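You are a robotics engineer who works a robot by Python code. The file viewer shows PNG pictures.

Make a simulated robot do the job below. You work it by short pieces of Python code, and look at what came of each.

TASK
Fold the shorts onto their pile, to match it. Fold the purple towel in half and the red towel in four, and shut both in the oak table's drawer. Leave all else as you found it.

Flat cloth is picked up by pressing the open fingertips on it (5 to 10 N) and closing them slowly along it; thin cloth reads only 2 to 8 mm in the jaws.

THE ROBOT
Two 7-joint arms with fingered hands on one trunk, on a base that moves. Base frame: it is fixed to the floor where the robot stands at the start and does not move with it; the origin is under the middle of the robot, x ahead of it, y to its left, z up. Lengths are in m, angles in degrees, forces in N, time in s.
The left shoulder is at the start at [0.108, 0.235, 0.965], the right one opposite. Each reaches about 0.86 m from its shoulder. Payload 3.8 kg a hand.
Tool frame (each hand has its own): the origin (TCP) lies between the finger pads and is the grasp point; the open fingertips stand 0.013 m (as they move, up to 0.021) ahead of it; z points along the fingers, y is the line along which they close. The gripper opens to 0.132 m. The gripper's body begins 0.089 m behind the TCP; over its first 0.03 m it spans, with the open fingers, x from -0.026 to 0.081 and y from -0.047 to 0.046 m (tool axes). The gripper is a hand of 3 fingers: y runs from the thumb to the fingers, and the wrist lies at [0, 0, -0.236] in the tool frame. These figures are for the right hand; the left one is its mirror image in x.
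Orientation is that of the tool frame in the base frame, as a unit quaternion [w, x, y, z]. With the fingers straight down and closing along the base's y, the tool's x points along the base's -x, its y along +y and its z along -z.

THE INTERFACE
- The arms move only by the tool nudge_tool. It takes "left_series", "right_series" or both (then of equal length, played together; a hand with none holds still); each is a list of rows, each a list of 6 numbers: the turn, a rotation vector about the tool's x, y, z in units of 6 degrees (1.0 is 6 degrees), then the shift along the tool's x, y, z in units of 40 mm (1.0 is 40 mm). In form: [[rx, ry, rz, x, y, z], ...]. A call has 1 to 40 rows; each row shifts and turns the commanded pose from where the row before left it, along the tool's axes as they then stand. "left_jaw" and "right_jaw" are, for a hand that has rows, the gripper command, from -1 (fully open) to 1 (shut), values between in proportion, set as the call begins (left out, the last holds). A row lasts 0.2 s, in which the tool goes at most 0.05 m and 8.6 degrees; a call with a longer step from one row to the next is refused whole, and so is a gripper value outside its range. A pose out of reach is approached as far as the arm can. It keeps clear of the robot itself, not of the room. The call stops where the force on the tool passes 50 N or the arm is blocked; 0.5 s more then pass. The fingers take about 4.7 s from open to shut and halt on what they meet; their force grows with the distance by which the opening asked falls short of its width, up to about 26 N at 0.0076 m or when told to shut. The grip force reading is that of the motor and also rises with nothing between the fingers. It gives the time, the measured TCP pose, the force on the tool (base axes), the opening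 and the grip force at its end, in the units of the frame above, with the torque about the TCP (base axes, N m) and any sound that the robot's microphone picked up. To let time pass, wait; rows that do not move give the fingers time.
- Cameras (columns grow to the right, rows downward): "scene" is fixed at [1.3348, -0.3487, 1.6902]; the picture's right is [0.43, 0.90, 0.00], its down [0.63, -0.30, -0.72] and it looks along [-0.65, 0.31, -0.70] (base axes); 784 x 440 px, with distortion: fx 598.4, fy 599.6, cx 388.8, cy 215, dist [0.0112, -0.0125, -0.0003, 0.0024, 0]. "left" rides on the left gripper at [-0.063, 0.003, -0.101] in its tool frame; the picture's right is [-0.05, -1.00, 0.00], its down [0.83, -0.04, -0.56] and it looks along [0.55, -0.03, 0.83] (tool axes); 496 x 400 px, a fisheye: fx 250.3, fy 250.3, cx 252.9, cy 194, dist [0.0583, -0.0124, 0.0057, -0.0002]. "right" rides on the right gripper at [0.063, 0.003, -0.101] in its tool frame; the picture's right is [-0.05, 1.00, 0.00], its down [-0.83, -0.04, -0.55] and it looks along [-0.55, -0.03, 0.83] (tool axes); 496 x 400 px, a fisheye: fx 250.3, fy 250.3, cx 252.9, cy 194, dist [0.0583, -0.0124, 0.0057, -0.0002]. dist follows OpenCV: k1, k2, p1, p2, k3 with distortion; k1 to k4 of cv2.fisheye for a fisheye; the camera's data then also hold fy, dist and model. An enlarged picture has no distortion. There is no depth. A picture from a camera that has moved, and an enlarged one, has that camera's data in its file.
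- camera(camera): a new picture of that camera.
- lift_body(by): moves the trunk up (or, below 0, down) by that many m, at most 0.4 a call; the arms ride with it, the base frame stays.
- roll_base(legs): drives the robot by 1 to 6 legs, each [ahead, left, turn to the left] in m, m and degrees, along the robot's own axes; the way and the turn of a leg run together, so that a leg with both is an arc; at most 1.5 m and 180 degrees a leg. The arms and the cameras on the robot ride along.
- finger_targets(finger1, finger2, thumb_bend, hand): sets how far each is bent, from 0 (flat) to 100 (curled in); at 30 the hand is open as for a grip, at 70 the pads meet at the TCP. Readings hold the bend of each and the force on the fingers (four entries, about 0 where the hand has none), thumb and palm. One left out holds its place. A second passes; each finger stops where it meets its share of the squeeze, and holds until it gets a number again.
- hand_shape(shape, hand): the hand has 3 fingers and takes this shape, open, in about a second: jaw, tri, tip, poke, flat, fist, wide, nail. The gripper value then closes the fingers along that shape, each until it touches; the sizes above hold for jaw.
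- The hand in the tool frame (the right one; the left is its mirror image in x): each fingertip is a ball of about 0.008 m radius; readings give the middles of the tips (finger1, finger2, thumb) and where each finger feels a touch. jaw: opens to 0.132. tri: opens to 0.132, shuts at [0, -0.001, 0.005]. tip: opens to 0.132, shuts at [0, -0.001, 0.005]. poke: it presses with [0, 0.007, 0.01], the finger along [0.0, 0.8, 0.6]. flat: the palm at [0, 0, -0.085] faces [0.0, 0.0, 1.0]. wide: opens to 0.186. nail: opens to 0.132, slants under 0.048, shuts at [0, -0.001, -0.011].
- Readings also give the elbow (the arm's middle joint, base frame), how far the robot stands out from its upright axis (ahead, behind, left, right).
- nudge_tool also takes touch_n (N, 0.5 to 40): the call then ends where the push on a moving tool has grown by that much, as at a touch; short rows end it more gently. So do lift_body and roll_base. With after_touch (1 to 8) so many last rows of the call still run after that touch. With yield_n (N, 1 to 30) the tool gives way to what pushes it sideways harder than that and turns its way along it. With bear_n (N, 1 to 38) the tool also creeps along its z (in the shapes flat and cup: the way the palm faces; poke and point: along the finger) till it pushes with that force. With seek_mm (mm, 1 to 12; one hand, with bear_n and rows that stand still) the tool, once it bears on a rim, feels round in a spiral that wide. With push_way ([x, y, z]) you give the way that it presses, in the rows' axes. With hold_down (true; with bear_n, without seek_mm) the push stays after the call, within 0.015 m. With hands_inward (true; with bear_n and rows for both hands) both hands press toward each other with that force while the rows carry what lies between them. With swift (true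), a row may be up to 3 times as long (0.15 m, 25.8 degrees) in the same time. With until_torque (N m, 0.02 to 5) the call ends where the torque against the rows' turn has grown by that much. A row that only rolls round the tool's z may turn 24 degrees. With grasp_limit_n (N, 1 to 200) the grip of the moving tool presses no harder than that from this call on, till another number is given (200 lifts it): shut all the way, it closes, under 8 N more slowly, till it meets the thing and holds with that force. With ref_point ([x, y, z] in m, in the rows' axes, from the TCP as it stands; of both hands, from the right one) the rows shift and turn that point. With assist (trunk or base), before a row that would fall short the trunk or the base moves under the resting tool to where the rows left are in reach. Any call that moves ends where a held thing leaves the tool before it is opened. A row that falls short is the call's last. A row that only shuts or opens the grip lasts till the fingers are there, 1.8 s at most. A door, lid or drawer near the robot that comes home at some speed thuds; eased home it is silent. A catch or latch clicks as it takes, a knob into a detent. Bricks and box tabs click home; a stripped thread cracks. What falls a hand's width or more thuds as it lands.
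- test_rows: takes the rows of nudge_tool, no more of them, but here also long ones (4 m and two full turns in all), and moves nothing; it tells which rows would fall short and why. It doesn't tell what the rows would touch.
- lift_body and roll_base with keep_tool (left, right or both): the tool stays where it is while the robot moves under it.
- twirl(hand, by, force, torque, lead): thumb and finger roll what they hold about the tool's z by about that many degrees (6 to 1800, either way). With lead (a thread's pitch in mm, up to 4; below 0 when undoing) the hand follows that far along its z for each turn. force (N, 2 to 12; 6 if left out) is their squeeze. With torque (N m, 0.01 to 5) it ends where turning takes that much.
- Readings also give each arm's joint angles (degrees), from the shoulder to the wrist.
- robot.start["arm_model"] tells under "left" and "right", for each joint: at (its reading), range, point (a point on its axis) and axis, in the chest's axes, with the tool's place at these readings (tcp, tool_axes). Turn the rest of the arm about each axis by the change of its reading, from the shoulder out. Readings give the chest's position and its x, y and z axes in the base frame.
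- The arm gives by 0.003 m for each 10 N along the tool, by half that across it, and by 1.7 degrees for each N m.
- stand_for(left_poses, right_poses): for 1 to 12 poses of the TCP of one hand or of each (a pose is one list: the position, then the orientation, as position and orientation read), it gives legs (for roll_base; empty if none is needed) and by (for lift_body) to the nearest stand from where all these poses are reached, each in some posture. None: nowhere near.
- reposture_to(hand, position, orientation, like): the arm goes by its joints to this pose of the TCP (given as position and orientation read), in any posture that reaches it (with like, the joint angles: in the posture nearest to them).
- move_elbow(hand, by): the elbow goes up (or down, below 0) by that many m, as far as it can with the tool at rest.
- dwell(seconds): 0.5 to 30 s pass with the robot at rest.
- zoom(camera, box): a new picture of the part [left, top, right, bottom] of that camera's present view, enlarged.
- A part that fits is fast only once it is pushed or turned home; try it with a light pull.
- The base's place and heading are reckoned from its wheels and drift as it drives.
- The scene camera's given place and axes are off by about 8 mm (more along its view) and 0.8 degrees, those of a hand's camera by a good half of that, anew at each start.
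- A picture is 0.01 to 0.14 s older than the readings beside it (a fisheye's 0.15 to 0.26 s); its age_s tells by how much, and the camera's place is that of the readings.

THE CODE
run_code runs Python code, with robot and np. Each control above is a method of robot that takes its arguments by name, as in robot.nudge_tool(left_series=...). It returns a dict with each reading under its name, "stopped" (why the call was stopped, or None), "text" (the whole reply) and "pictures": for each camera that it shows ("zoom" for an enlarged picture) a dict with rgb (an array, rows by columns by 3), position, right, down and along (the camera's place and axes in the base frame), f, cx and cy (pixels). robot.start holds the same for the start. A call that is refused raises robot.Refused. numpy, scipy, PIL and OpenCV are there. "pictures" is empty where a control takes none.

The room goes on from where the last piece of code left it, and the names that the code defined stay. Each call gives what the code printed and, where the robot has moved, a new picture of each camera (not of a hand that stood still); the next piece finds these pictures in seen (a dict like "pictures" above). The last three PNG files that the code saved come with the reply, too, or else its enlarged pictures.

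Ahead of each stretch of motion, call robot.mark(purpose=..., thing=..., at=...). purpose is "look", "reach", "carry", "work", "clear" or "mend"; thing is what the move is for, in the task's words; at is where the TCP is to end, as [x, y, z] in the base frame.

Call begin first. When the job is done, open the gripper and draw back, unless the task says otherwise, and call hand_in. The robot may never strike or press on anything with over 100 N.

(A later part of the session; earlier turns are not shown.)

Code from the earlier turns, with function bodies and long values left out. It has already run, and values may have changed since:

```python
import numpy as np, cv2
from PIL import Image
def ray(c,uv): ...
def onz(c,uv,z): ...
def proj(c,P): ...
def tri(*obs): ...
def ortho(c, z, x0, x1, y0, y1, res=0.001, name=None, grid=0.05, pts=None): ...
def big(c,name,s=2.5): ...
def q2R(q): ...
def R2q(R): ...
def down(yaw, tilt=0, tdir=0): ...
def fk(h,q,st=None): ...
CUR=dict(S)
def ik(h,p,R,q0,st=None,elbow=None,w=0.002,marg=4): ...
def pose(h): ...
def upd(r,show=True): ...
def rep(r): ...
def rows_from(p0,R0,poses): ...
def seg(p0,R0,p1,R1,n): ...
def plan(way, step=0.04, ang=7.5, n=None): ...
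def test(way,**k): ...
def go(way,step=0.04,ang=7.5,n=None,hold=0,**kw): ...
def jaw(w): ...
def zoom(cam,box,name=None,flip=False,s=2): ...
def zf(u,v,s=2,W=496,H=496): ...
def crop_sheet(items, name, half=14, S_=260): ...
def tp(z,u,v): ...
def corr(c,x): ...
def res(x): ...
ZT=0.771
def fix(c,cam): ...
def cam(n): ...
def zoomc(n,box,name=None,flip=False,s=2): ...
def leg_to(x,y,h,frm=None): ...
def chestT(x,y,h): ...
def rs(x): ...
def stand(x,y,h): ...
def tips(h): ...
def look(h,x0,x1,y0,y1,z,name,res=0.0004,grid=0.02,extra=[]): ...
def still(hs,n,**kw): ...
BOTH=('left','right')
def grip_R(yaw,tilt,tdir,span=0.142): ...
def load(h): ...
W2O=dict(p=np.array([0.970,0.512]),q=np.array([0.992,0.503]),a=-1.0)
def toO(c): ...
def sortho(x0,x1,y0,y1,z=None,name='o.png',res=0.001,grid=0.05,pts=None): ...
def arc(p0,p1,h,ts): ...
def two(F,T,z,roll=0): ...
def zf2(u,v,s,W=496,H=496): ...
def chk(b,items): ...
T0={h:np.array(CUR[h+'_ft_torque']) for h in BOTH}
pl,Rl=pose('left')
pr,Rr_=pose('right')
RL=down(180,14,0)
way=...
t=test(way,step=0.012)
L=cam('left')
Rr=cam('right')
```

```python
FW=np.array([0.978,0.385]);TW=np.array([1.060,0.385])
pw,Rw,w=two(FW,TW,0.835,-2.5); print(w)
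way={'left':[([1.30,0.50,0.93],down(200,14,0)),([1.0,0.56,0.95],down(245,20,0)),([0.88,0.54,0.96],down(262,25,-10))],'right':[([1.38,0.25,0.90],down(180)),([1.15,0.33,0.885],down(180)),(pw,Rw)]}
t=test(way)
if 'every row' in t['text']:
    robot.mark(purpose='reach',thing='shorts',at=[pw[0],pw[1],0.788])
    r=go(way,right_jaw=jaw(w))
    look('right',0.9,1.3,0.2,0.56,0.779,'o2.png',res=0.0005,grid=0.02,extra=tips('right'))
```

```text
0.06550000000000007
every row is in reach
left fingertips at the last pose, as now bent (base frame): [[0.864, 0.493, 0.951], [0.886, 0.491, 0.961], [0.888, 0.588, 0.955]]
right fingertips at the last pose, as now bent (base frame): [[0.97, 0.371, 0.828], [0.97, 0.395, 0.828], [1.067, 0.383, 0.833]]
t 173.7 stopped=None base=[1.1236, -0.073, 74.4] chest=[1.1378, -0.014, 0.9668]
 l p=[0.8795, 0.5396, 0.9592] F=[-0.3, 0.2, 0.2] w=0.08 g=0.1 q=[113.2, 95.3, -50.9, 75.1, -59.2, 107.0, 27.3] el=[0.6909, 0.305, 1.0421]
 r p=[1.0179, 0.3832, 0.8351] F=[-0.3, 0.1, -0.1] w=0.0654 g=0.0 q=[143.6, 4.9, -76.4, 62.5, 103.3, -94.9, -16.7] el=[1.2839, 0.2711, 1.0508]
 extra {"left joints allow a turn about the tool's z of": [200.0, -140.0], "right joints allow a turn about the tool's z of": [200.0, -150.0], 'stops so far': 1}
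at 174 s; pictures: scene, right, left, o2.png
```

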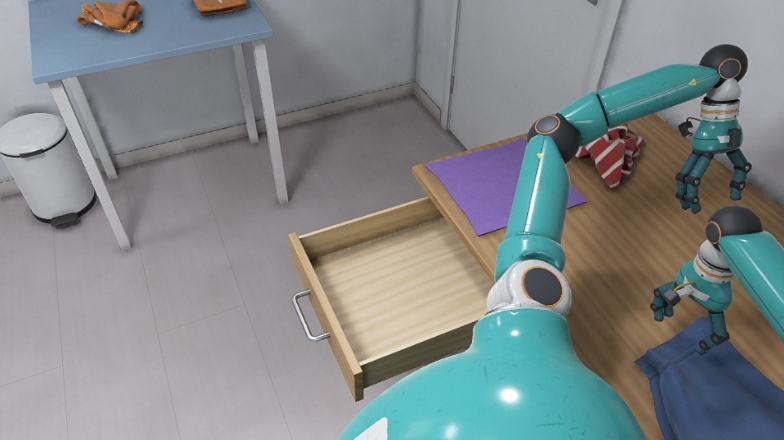

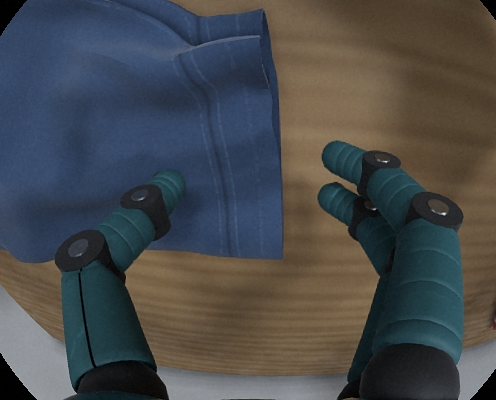

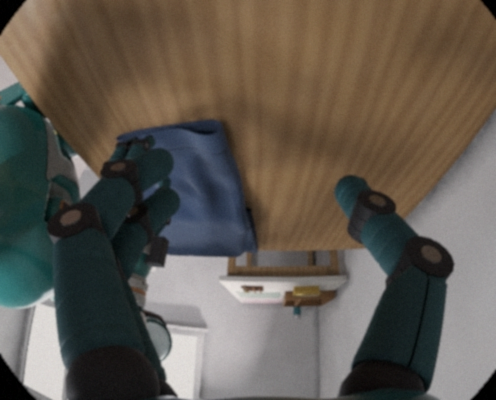

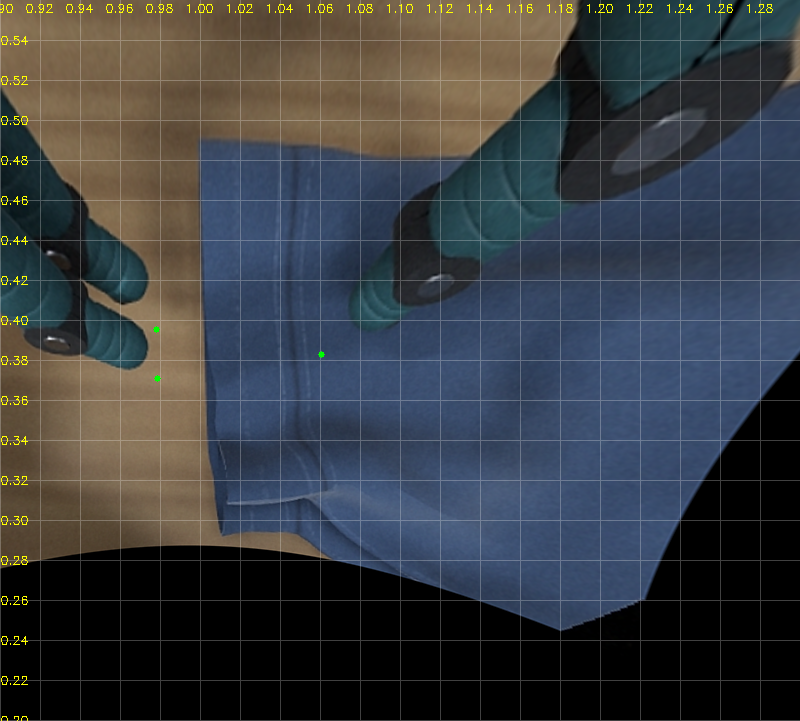

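```python
FW=np.array([0.980,0.382]);TW=np.array([1.062,0.382])
pw,Rw,w=two(FW,TW,0.796,-2.5)
r=go({'right':[(pw,Rw)]},step=0.015)
T0['right']=np.array(CUR['right_ft_torque'])
r=still(['right'],7,bear_n=7); print(load('right'))
if CUR['right_wrist_force'][2]>4:
    p,R=pose('right')
    r=go({'right':[(p+[0.022,0,0],R)]},n=11,hold=3,right_jaw=1,bear_n=7); print(load('right'))
zoom('right',[120,0,400,300],'z1.png');zoom('scene',[620,280,784,440],'z3.png',s=1.5);
```

```text
t 174.8 stopped=None base=[1.1236, -0.073, 74.4] chest=[1.138, -0.014, 0.9668]
 l p=[0.88, 0.5397, 0.9594] F=[0.0, 0.2, 0.2] w=0.08 g=0.1 q=[113.3, 95.3, -50.9, 75.1, -59.2, 107.0, 27.3] el=[0.6911, 0.3061, 1.042]
 r p=[1.0212, 0.3825, 0.7963] F=[-0.5, 0.1, 0.0] w=0.0654 g=0.1 q=[139.6, 5.0, -78.3, 65.7, 100.4, -92.0, -15.0] el=[1.29, 0.2769, 1.0303]
 extra {"right joints allow a turn about the tool's z of": [190.0, -150.0], 'stops so far': 1}
t 176.7 stopped=None base=[1.1236, -0.073, 74.4] chest=[1.1381, -0.0143, 0.9668]
 l p=[0.88, 0.5394, 0.9595] F=[-0.1, 0.0, 0.3] w=0.08 g=0.1 q=[113.2, 95.3, -50.9, 75.1, -59.2, 107.0, 27.3] el=[0.6911, 0.3061, 1.042]
 r p=[1.021, 0.3824, 0.7882] F=[-0.1, -0.1, 7.3] w=0.0652 g=0.0 q=[138.6, 5.1, -78.6, 66.5, 99.5, -91.1, -14.6] el=[1.293, 0.279, 1.0241]
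 extra {'left_mean force': [-0.01, -0.03, 0.25], 'right_mean force': [-0.5, 0.21, 4.29], 'right_touch': [[0.0105, 0.0411, 0.0133], [-0.0125, 0.0407, 0.0145], None], "right joints allow a turn about the tool's z of": [190.0, -150.0], 'stops so far': 1}
{'F': array([ 0.1, -0.2, -7.3]), 'T': array([-0.04, -0.  , -0.05]), 'y': 0.006, 'tips': [[0.9814, 0.3702, 0.7817], [0.981, 0.3946, 0.7814], [1.0638, 0.3821, 0.7861]]}
t 180.0 stopped=None base=[1.1235, -0.073, 74.4] chest=[1.1379, -0.0143, 0.9668]
 l p=[0.8798, 0.5394, 0.9596] F=[-0.1, 0.0, 0.1] w=0.08 g=0.0 q=[113.3, 95.3, -50.9, 75.1, -59.2, 107.0, 27.3] el=[0.6911, 0.3061, 1.042]
 r p=[1.0426, 0.3826, 0.7895] F=[-2.5, 0.1, 7.1] w=0.0093 g=9.3 q=[137.6, 9.1, -78.4, 71.6, 99.1, -91.3, -13.5] el=[1.3149, 0.2839, 1.025]
 extra {'left_mean force': [0.02, 0.0, 0.24], 'right_mean force': [-1.6, 0.09, 7.5], "right joints allow a turn about the tool's z of": [190.0, -150.0], 'stops so far': 1}
{'F': array([-0.2,  2.2, -7.2]), 'T': array([ 0.14,  0.01, -0.01]), 'y': -0.019, 'tips': [[1.0346, 0.3705, 0.7828], [1.0361, 0.394, 0.782], [1.0644, 0.3824, 0.7862]]}
at 181 s; pictures: scene, right, z1.png, z3.png
```

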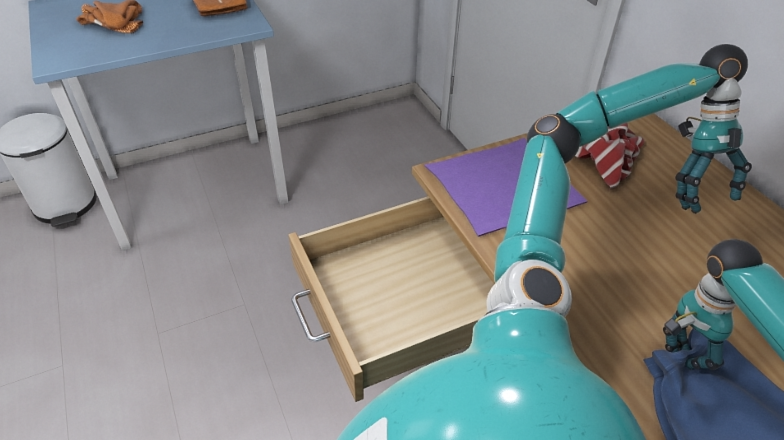

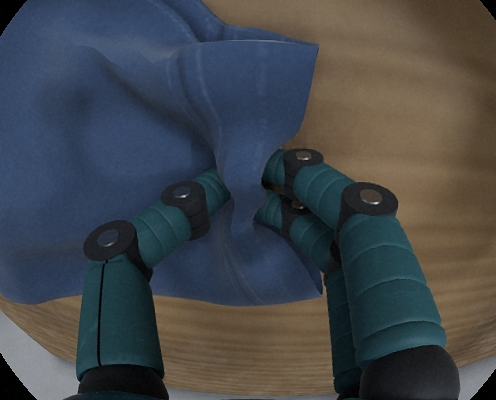

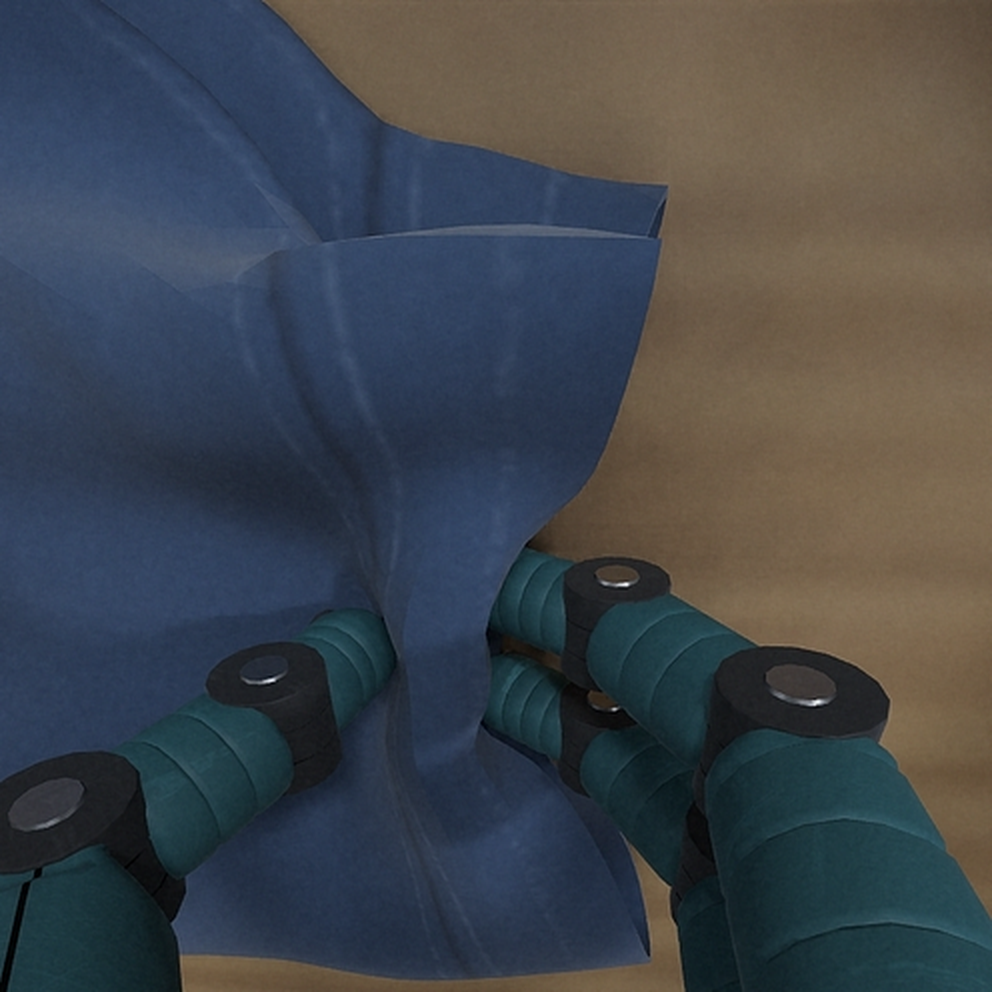

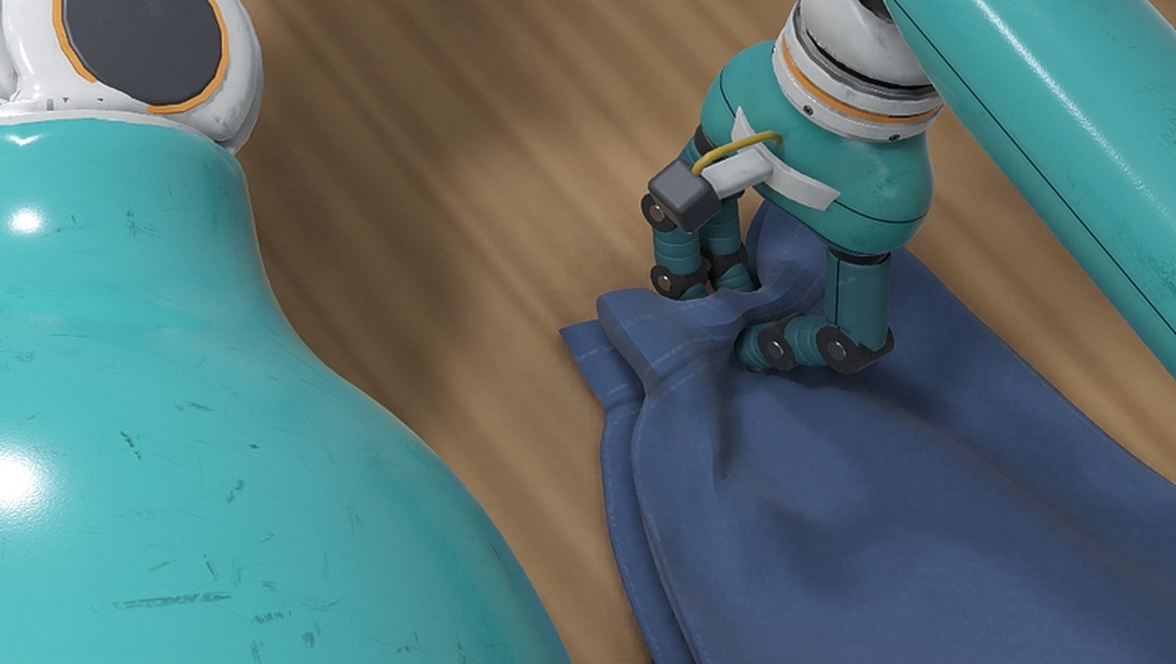

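```python
import time
print(pose('right'),pose('left'))
print(CUR.keys())
print(W2O)
```

```text
(array([1.0426, 0.3826, 0.7895]), Rotation.from_matrix(array([[ 0.0029726 , -0.99915511,  0.04099055],
                            [-0.999971  , -0.00268264,  0.00712705],
                            [-0.00701107, -0.04101055, -0.99913412]]))) (array([0.8798, 0.5394, 0.9596]), Rotation.from_matrix(array([[ 0.89750478, -0.14360524,  0.41696848],
                            [-0.12115543, -0.98940669, -0.07997346],
                            [ 0.42403601,  0.02125856, -0.90539579]])))
dict_keys(['stopped', 'text', 'time', 'left_position', 'left_orientation', 'left_wrist_force', 'left_ft_torque', 'left_grip_width', 'left_grasp_force', 'left_shape', 'left_bend', 'left_finger forces', 'left_fingertips', 'left_joint angles', 'left_elbow', 'right_position', 'right_orientation', 'right_wrist_force', 'right_ft_torque', 'right_grip_width', 'right_grasp_force', 'right_shape', 'right_bend', 'right_finger forces', 'right_fingertips', 'right_joint angles', 'right_elbow', 'trunk travel left (down, up)', 'robot x, y, heading', 'stands out', 'chest position', 'chest axes', 'pictures', 'arm_model', "left joints allow a turn about the tool's z of", "right joints allow a turn about the tool's z of", 'stops so far', 'stopped in leg 1', 'left_mean force', 'right_mean force', 'right hand out of reach, approached as far as the arm can', 'stopped in row 2 (right hand)', 'right_touch', 'stopped in row 4 (left hand)', 'left_touch'])
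{'p': array([0.97 , 0.512]), 'q': array([0.992, 0.503]), 'a': -1.0}
at 181 s; pictures: none, as the robot has not moved
```

```python
big(cam('left'),'a.png',2); big(cam('right'),'b.png',2)
sortho(0.9,1.55,0.12,0.62,z=0.79,name='c.png',res=0.0008)
Y=0.385
wayA=[(np.array([1.03,Y,0.815]),down(180,0,0)),(np.array([1.035,Y,0.85]),down(180,5,0))]
wayB=[(np.array([1.09,Y,0.91]),down(180,15,0)),(np.array([1.17,Y,0.975]),down(180,5,0)),(np.array([1.26,Y,0.985]),down(180,15,180)),(np.array([1.34,Y,0.95]),down(180,45,180)),(np.array([1.40,Y,0.895]),down(180,65,180)),(np.array([1.41,Y,0.865]),down(180,70,180))]
test({'right':wayA+wayB})
print(CUR['right_joint angles'])
```

```text
every row is in reach
right fingertips at the last pose, as now bent (base frame): [[1.406, 0.372, 0.862], [1.406, 0.396, 0.862], [1.415, 0.384, 0.845]]
[137.6, 9.1, -78.4, 71.6, 99.1, -91.3, -13.5]
at 181 s; pictures: scene, a.png, b.png, c.png
```

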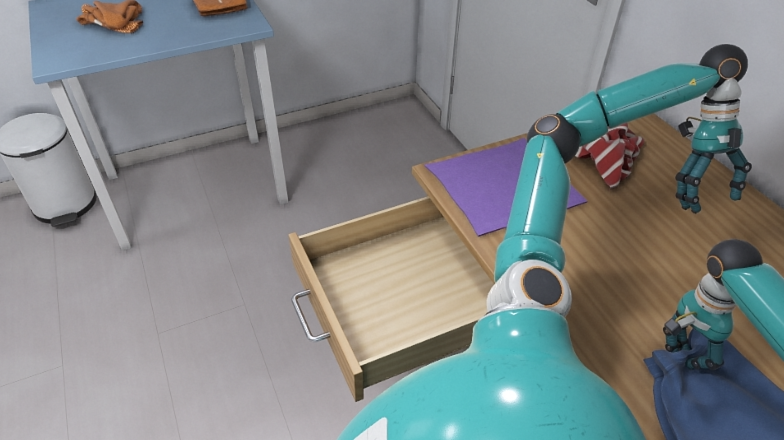

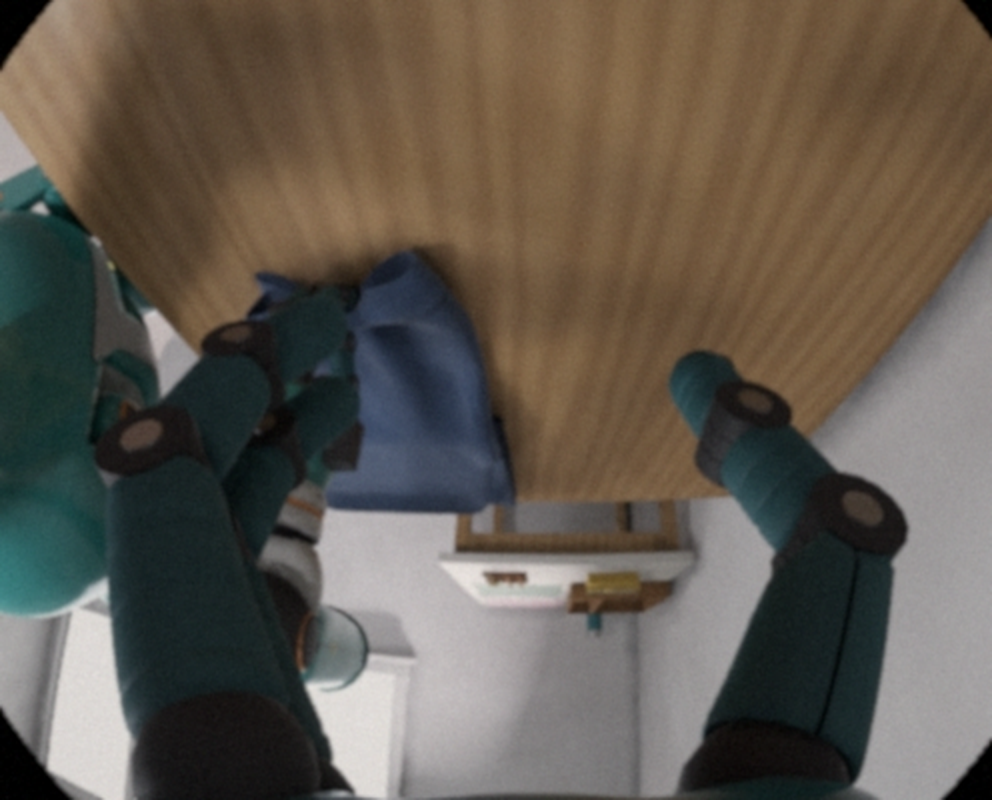

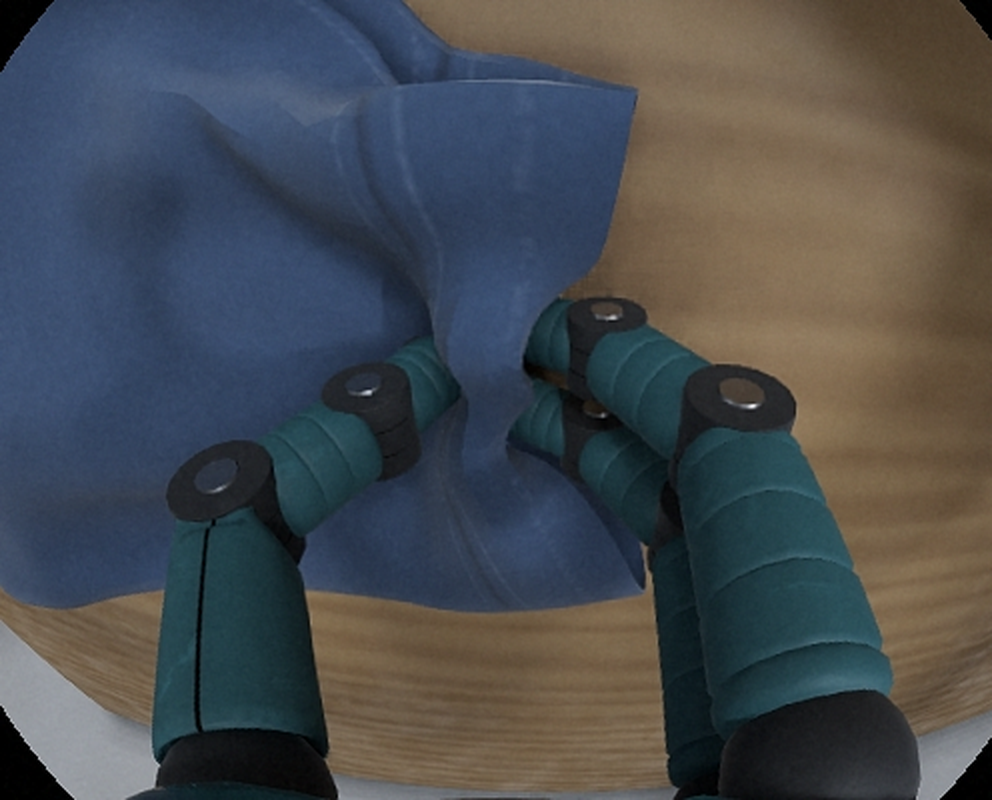

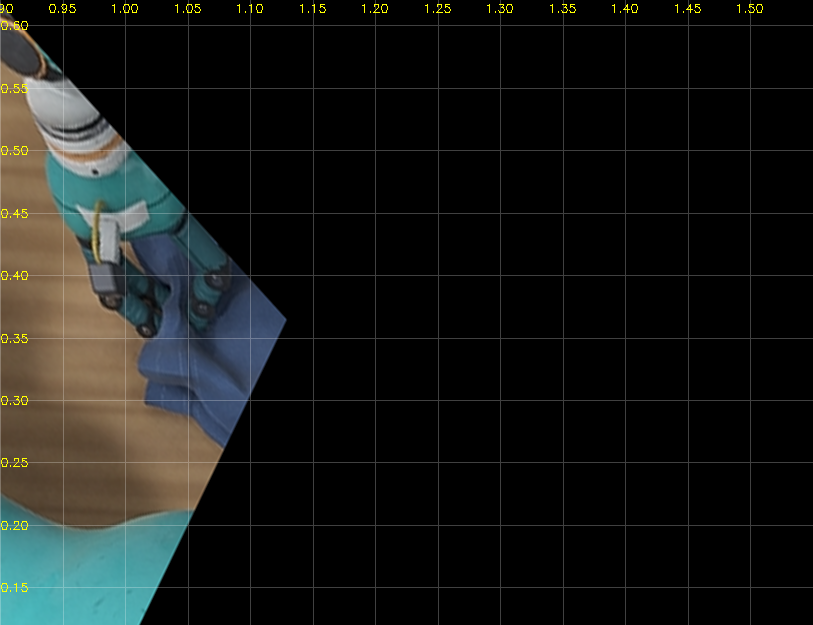

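```python
Y=0.384
robot.mark(purpose='work',thing='shorts',at=[1.41,Y,0.865])
go({'right':[(np.array([1.036,Y,0.81]),down(180,0,0)),(np.array([1.025,Y,0.84]),down(180,8,0))]},step=0.012)
big(cam('right'),'b.png',2)
c=cam('left'); 
zoom('left',(90,90,300,290),'a.png',s=2)
```

```text
t 182.0 stopped=None base=[1.1236, -0.073, 74.4] chest=[1.1381, -0.014, 0.9668]
 l p=[0.8801, 0.54, 0.9594] F=[-0.1, -0.2, 0.2] w=0.08 g=0.1 q=[113.3, 95.3, -50.9, 75.1, -59.2, 107.0, 27.3] el=[0.6911, 0.3061, 1.042]
 r p=[1.026, 0.3842, 0.8372] F=[0.9, -0.2, -1.0] w=0.0084 g=26.5 q=[144.4, 1.6, -76.4, 57.5, 101.9, -100.5, -18.4] el=[1.2659, 0.265, 1.05]
 extra {"right joints allow a turn about the tool's z of": [200.0, -150.0], 'stops so far': 1}
at 182 s; pictures: scene, right, b.png, a.png
```

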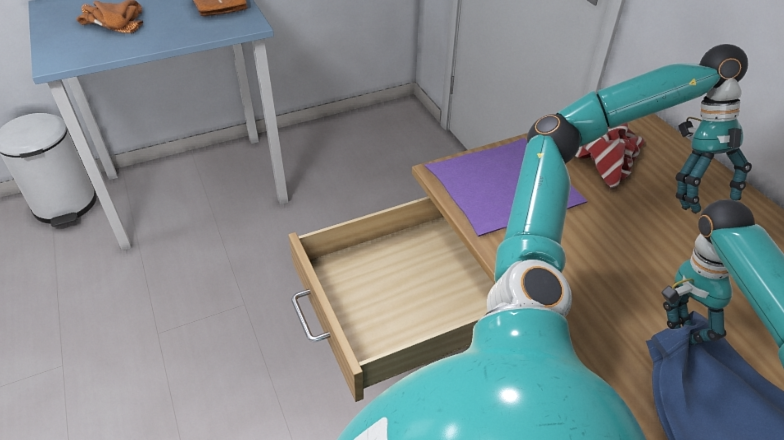

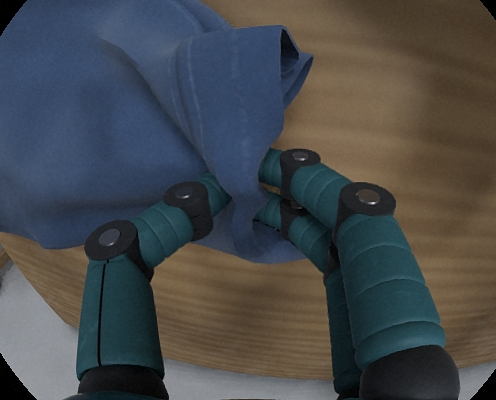

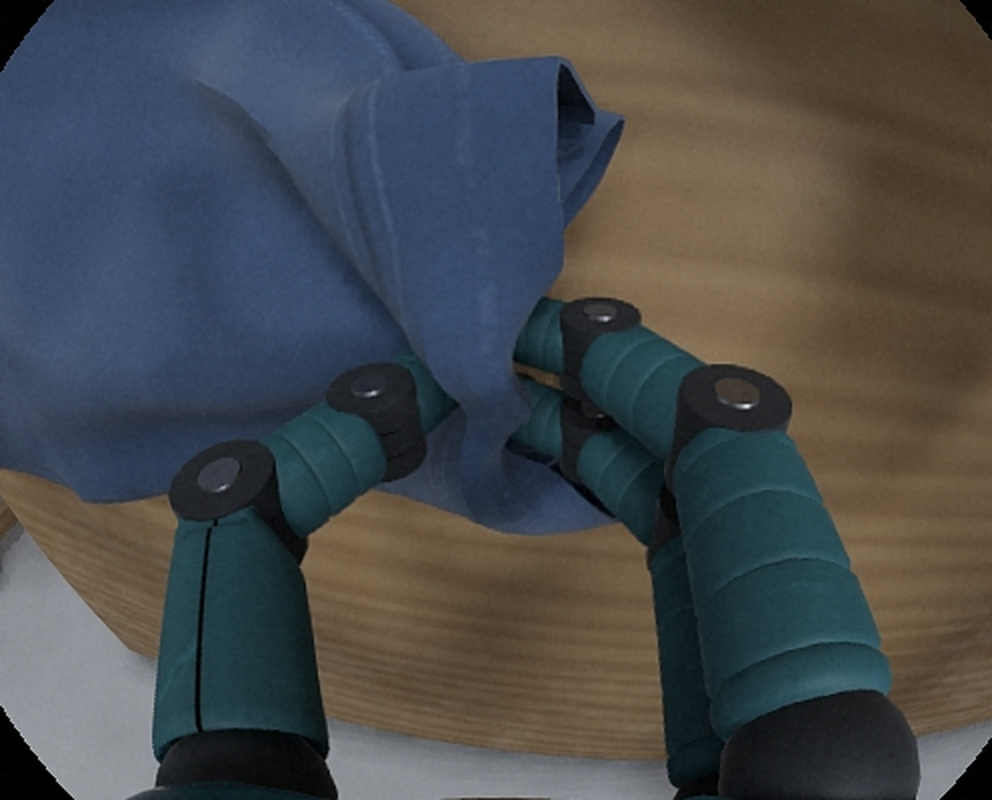

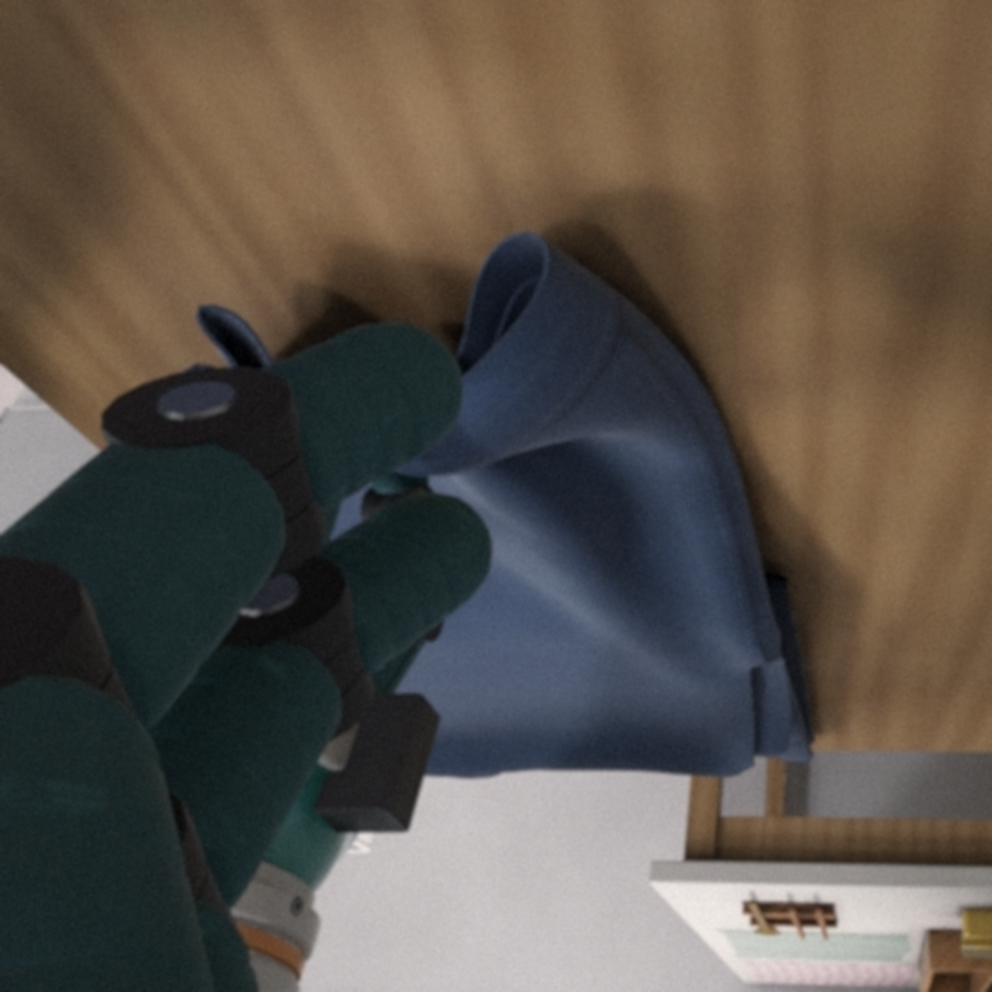

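```python
c=cam('left'); 
im=c['rgb'][200:290,130:290]; Image.fromarray(im).resize((160*6,90*6),Image.LANCZOS).save('a.png')
for x in (1.40,1.425,1.455,1.48,1.497):
    print(x,[((proj(c,[[x,0.46,z]])[0]-[130,200]+.5)*6).round() for z in (0.80,0.815,0.825)])
z=zoomc('left',(150,215,280,285),'b.png',s=2)
print(z['rgb'].shape)
for x in (1.40,1.425,1.455,1.48,1.497):
    print(x,[((proj(z,[[x,0.46,zz]])[0]+.5)*2).round() for zz in (0.80,0.815,0.825)])
```

```text
1.4 [array([728., 246.]), array([726., 278.]), array([725., 300.])]
1.425 [array([734., 265.]), array([733., 296.]), array([732., 317.])]
1.455 [array([742., 285.]), array([740., 316.]), array([739., 336.])]
1.48 [array([747., 302.]), array([746., 331.]), array([745., 351.])]
1.497 [array([751., 312.]), array([750., 341.]), array([749., 360.])]
(496, 496, 3)
1.4 [array([779., 403.]), array([777., 442.]), array([775., 468.])]
1.425 [array([786., 425.]), array([784., 463.]), array([783., 489.])]
1.455 [array([795., 451.]), array([793., 487.]), array([792., 513.])]
1.48 [array([802., 470.]), array([800., 506.]), array([799., 531.])]
1.497 [array([806., 483.]), array([805., 518.]), array([804., 542.])]
at 182 s; pictures: a.png, b.png
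```

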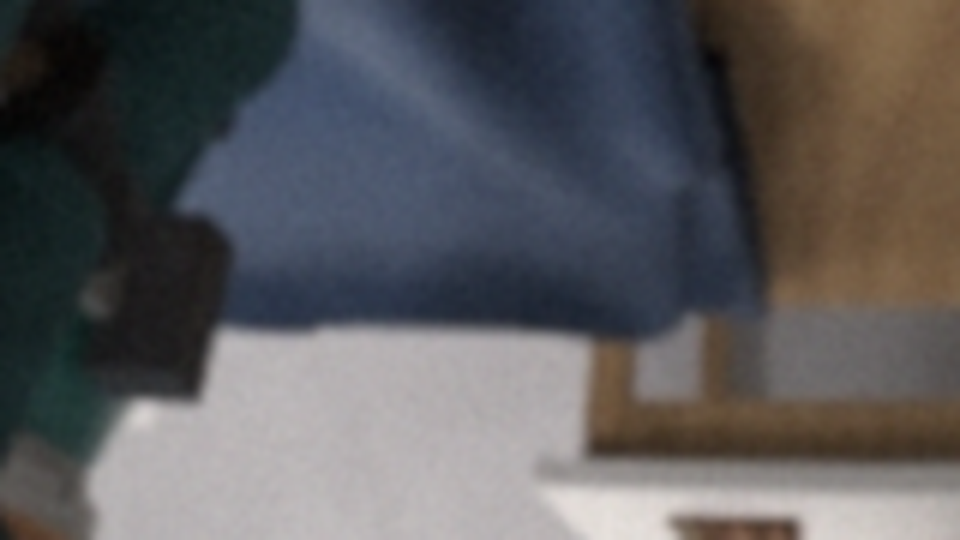

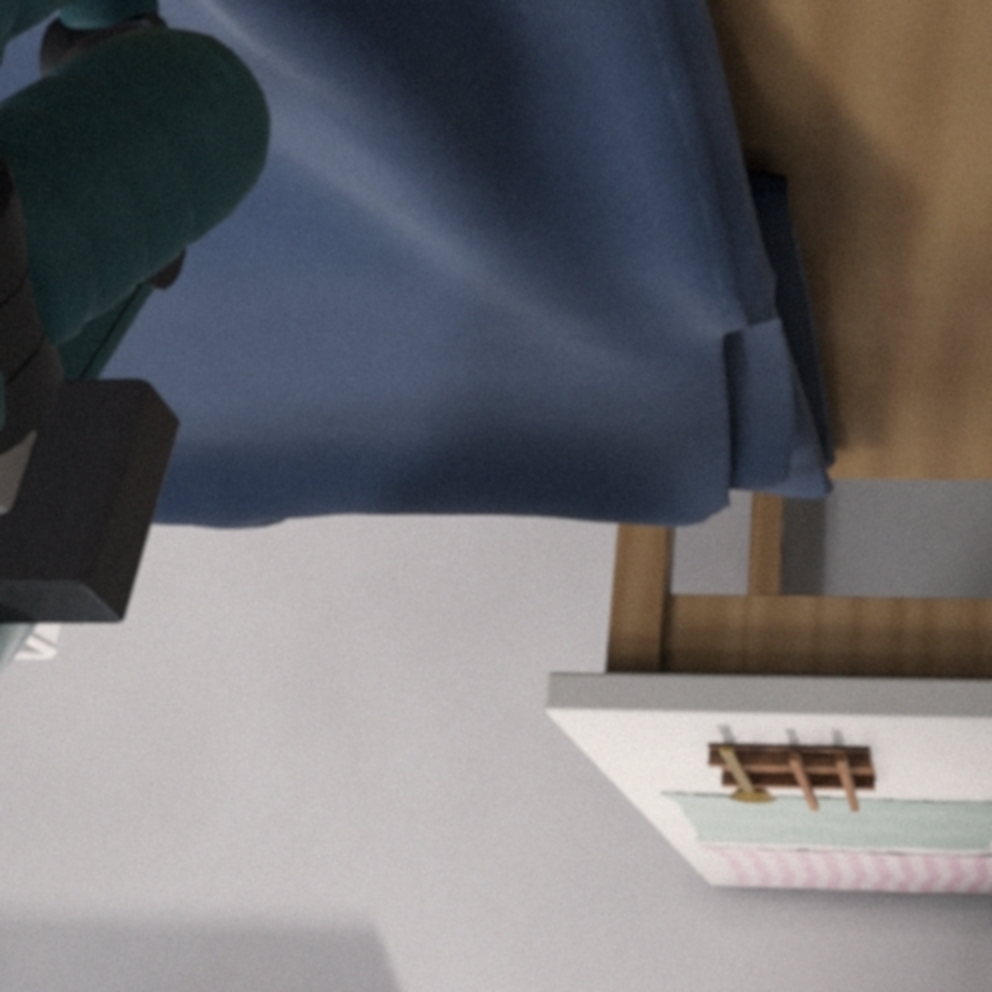

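```python
go({'right':[(np.array([1.002,Y,0.85]),down(180,14,0))]},step=0.012)
z=zoomc('left',(150,215,280,285),'b.png',s=2)
big(cam('left'),'a.png',2)
```

```text
t 183.2 stopped=None base=[1.1235, -0.073, 74.4] chest=[1.1382, -0.0139, 0.9668]
 l p=[0.8802, 0.54, 0.9594] F=[-0.3, -0.2, 0.1] w=0.08 g=0.1 q=[113.3, 95.3, -50.9, 75.1, -59.2, 107.0, 27.3] el=[0.6911, 0.3061, 1.042]
 r p=[1.002, 0.3837, 0.8498] F=[0.5, 0.0, -1.2] w=0.0082 g=26.2 q=[149.6, -10.2, -77.2, 37.7, 101.4, -106.7, -26.2] el=[1.2009, 0.2332, 1.0499]
 extra {"right joints allow a turn about the tool's z of": [200.0, -140.0], 'stops so far': 1}
at 183 s; pictures: scene, right, b.png, a.png
```

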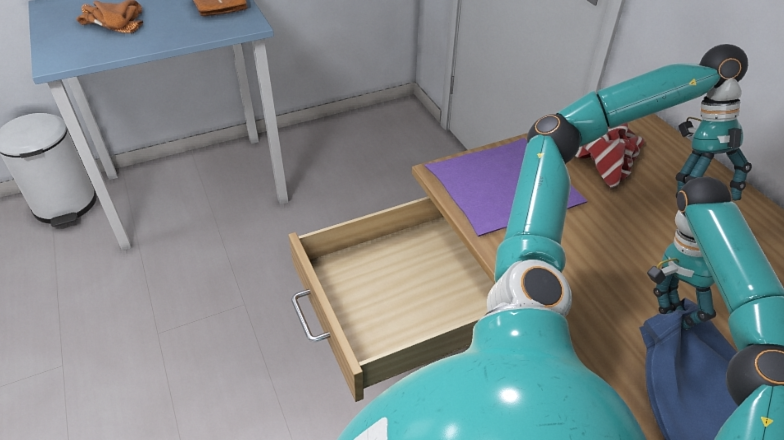

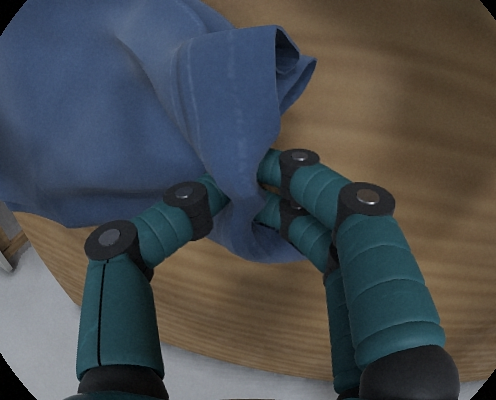

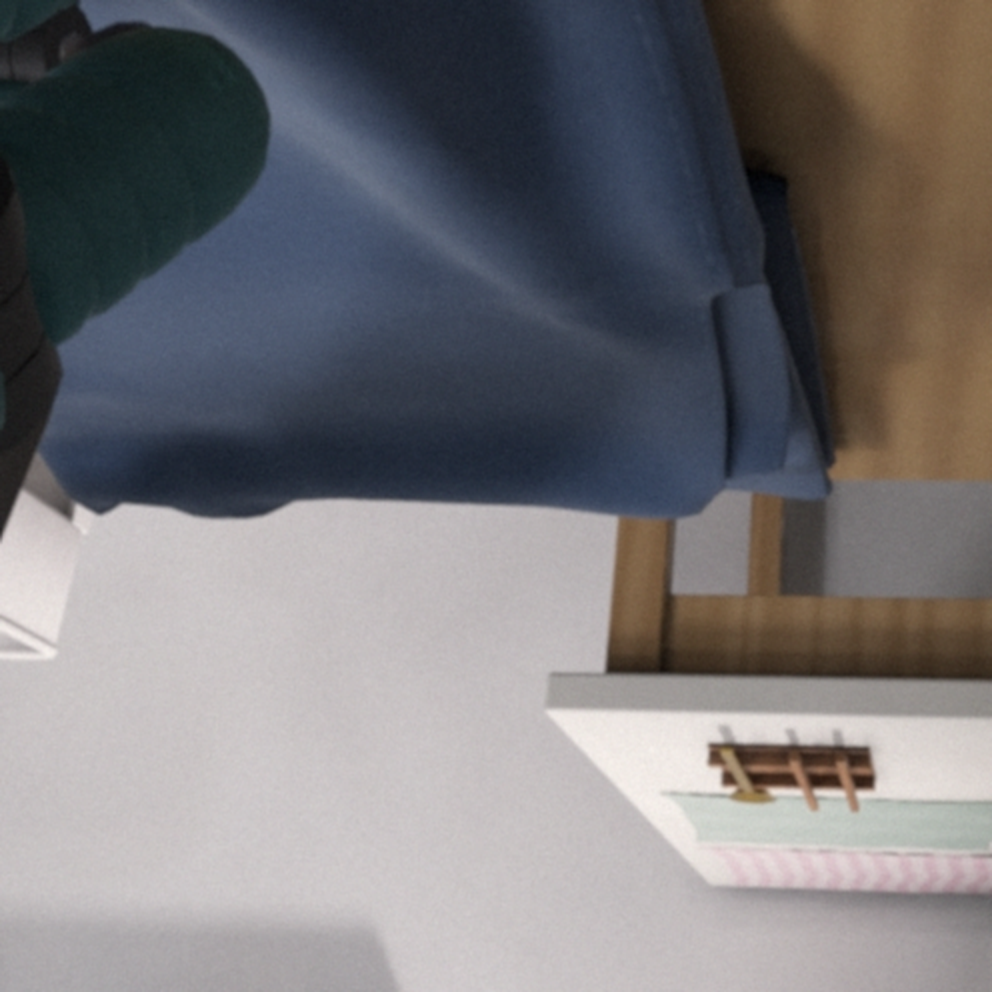

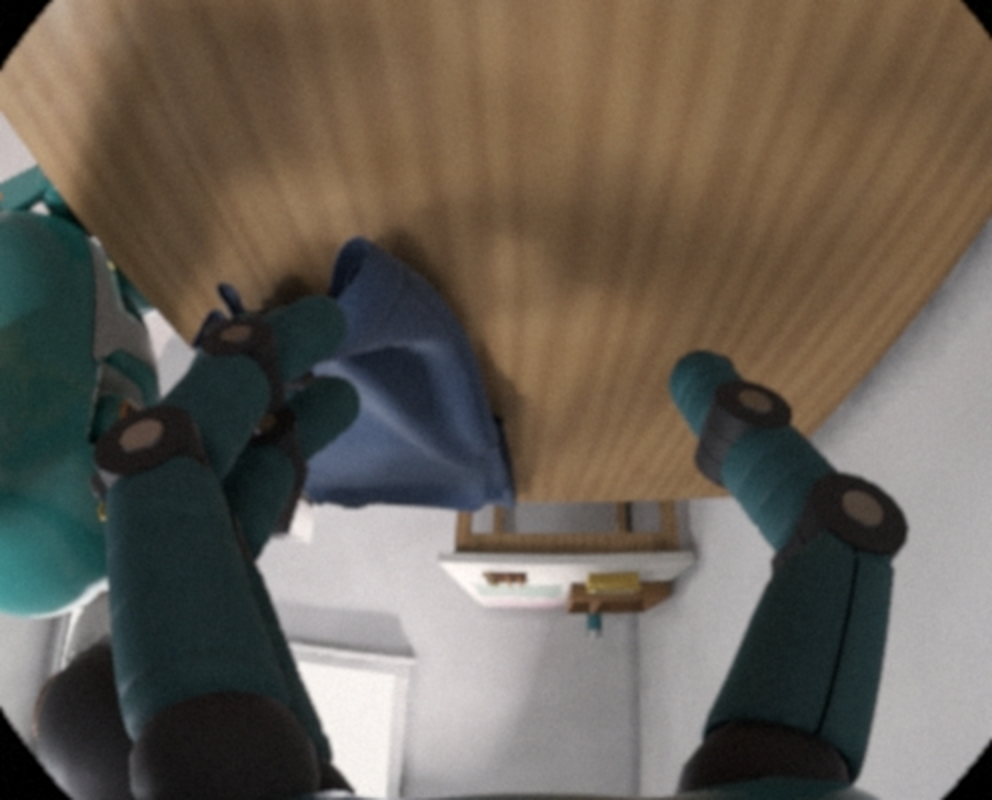

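```python
way=[(np.array([1.06,Y,0.92]),down(180,15,0)),(np.array([1.15,Y,0.985]),down(180,5,0)),(np.array([1.25,Y,1.0]),down(180,15,180)),(np.array([1.34,Y,0.968]),down(180,42,180)),(np.array([1.41,Y,0.91]),down(180,63,180))]
t=test({'right':way},step=0.03)
if 'every row' in t['text']:
    go({'right':way},step=0.03)
    big(cam('right'),'a.png',2)
    z=zoomc('left',(110,160,290,320),'b.png',s=2)
```

```text
every row is in reach
right fingertips at the last pose, as now bent (base frame): [[1.407, 0.371, 0.91], [1.406, 0.395, 0.91], [1.415, 0.383, 0.895]]
t 187.8 stopped=None base=[1.1236, -0.073, 74.4] chest=[1.1379, -0.014, 0.9671]
 l p=[0.8798, 0.54, 0.9593] F=[-0.1, 0.1, 0.3] w=0.08 g=0.1 q=[113.2, 95.3, -50.9, 75.1, -59.2, 107.0, 27.3] el=[0.691, 0.3049, 1.042]
 r p=[1.4099, 0.3834, 0.9098] F=[-0.4, 0.6, -1.0] w=0.0063 g=25.7 q=[91.5, 77.7, -39.5, 88.8, 145.6, -81.7, -70.2] el=[1.674, 0.0961, 0.9492]
 extra {"right joints allow a turn about the tool's z of": [250.0, -120.0], 'stops so far': 1}
at 188 s; pictures: scene, right, a.png, b.png
```

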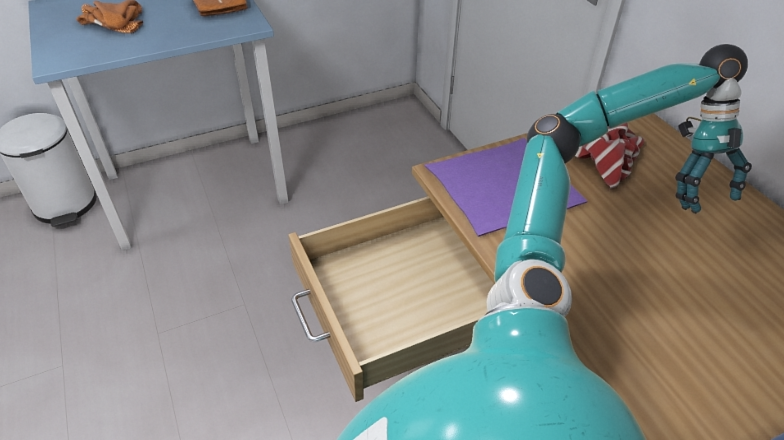

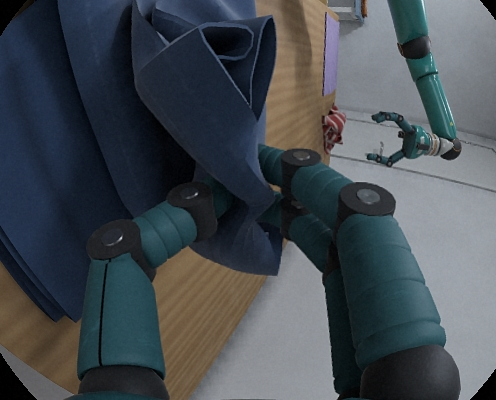

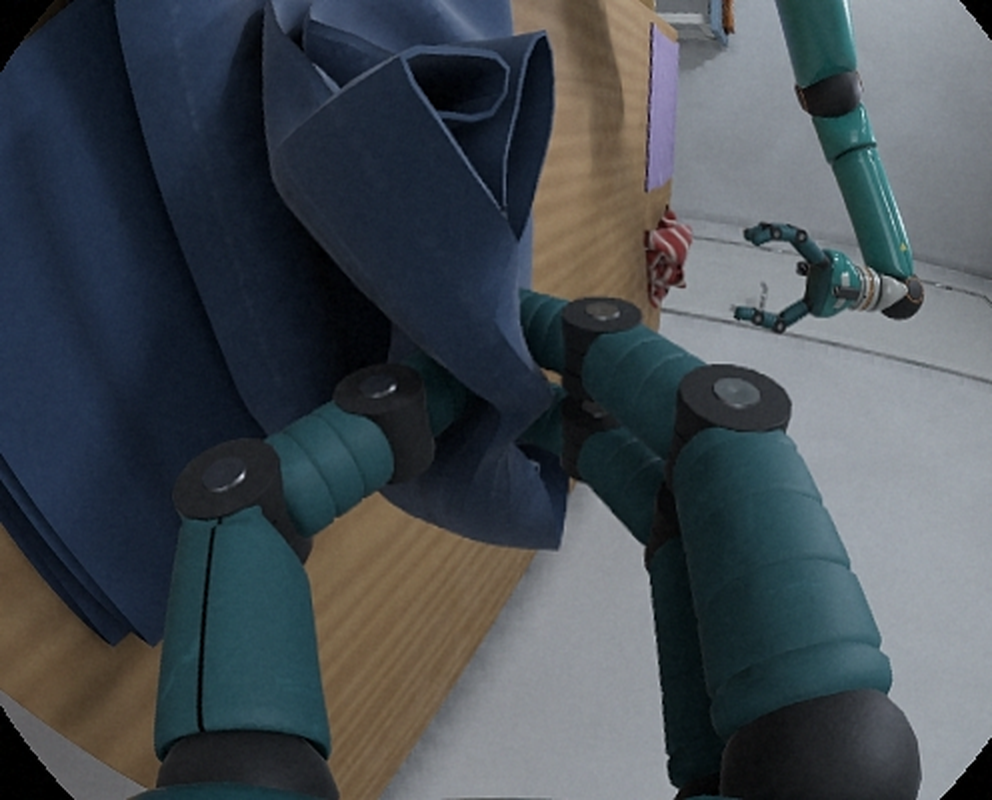

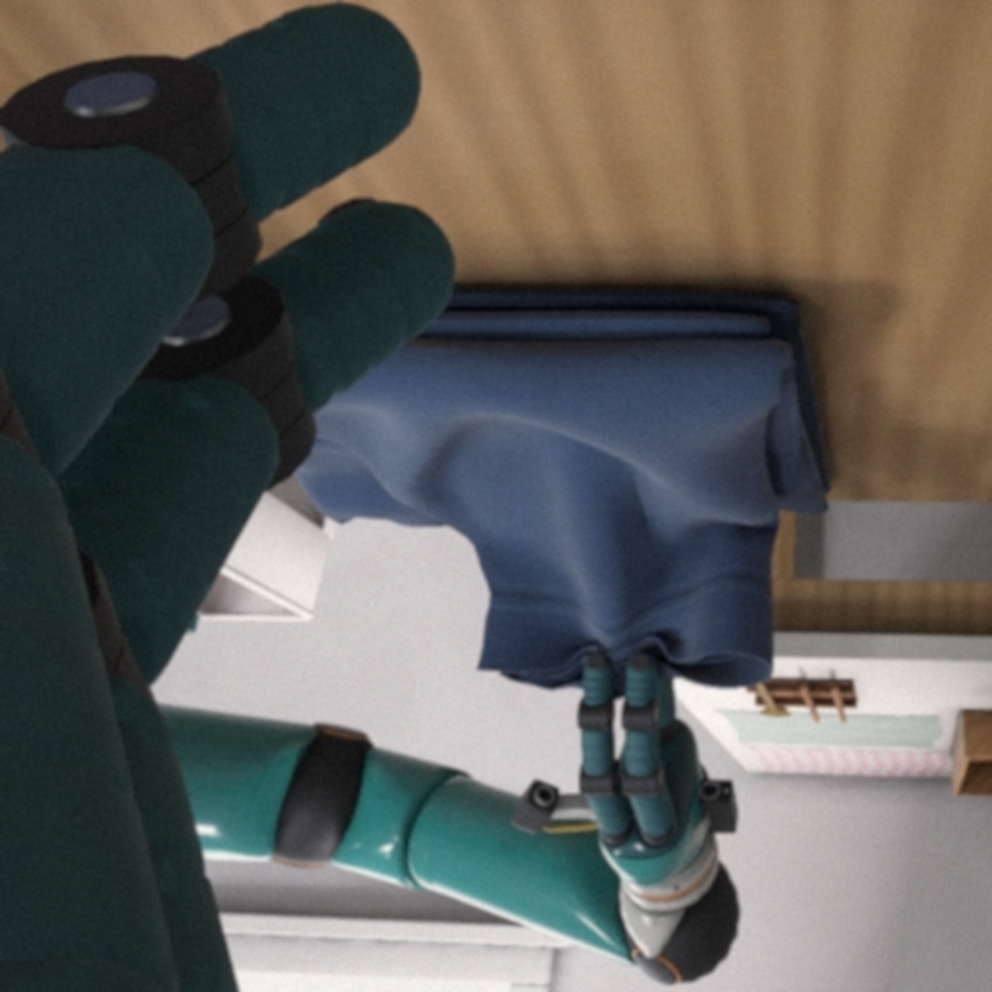

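```python
for x in (1.215,1.225,1.235,1.25):
    print(x,[((proj(z,[[x,0.40,zz]])[0]+.5)*2).round() for zz in (0.772,0.79,0.805,0.82)])
way=[(np.array([1.422,Y,0.885]),down(180,68,180)),(np.array([1.428,Y,0.862]),down(180,70,180))]
t=test({'right':way},step=0.015)
if 'every row' in t['text']:
    go({'right':way},step=0.015)
    big(cam('right'),'a.png',2)
    z=zoomc('left',(110,160,290,320),'b.png',s=2)
```

```text
1.215 [array([612., 245.]), array([607., 281.]), array([602., 312.]), array([598., 344.])]
1.225 [array([618., 257.]), array([613., 292.]), array([608., 323.]), array([604., 354.])]
1.235 [array([623., 267.]), array([618., 302.]), array([614., 333.]), array([610., 364.])]
1.25 [array([631., 283.]), array([626., 317.]), array([622., 347.]), array([618., 377.])]
every row is in reach
right fingertips at the last pose, as now bent (base frame): [[1.423, 0.372, 0.864], [1.422, 0.396, 0.863], [1.432, 0.384, 0.849]]
t 189.7 stopped=None base=[1.1236, -0.073, 74.4] chest=[1.1381, -0.0139, 0.9665]
 l p=[0.88, 0.54, 0.9596] F=[0.0, 0.0, 0.1] w=0.08 g=0.1 q=[113.3, 95.3, -50.8, 75.0, -59.2, 107.1, 27.4] el=[0.6911, 0.306, 1.0408]
 r p=[1.4285, 0.3837, 0.8621] F=[-0.1, 0.5, 0.1] w=0.0063 g=26.0 q=[80.2, 73.2, -33.3, 83.6, 147.0, -84.2, -78.4] el=[1.672, 0.0889, 0.902]
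 extra {"right joints allow a turn about the tool's z of": [260.0, -110.0], 'stops so far': 1}
at 190 s; pictures: scene, right, a.png, b.png
```

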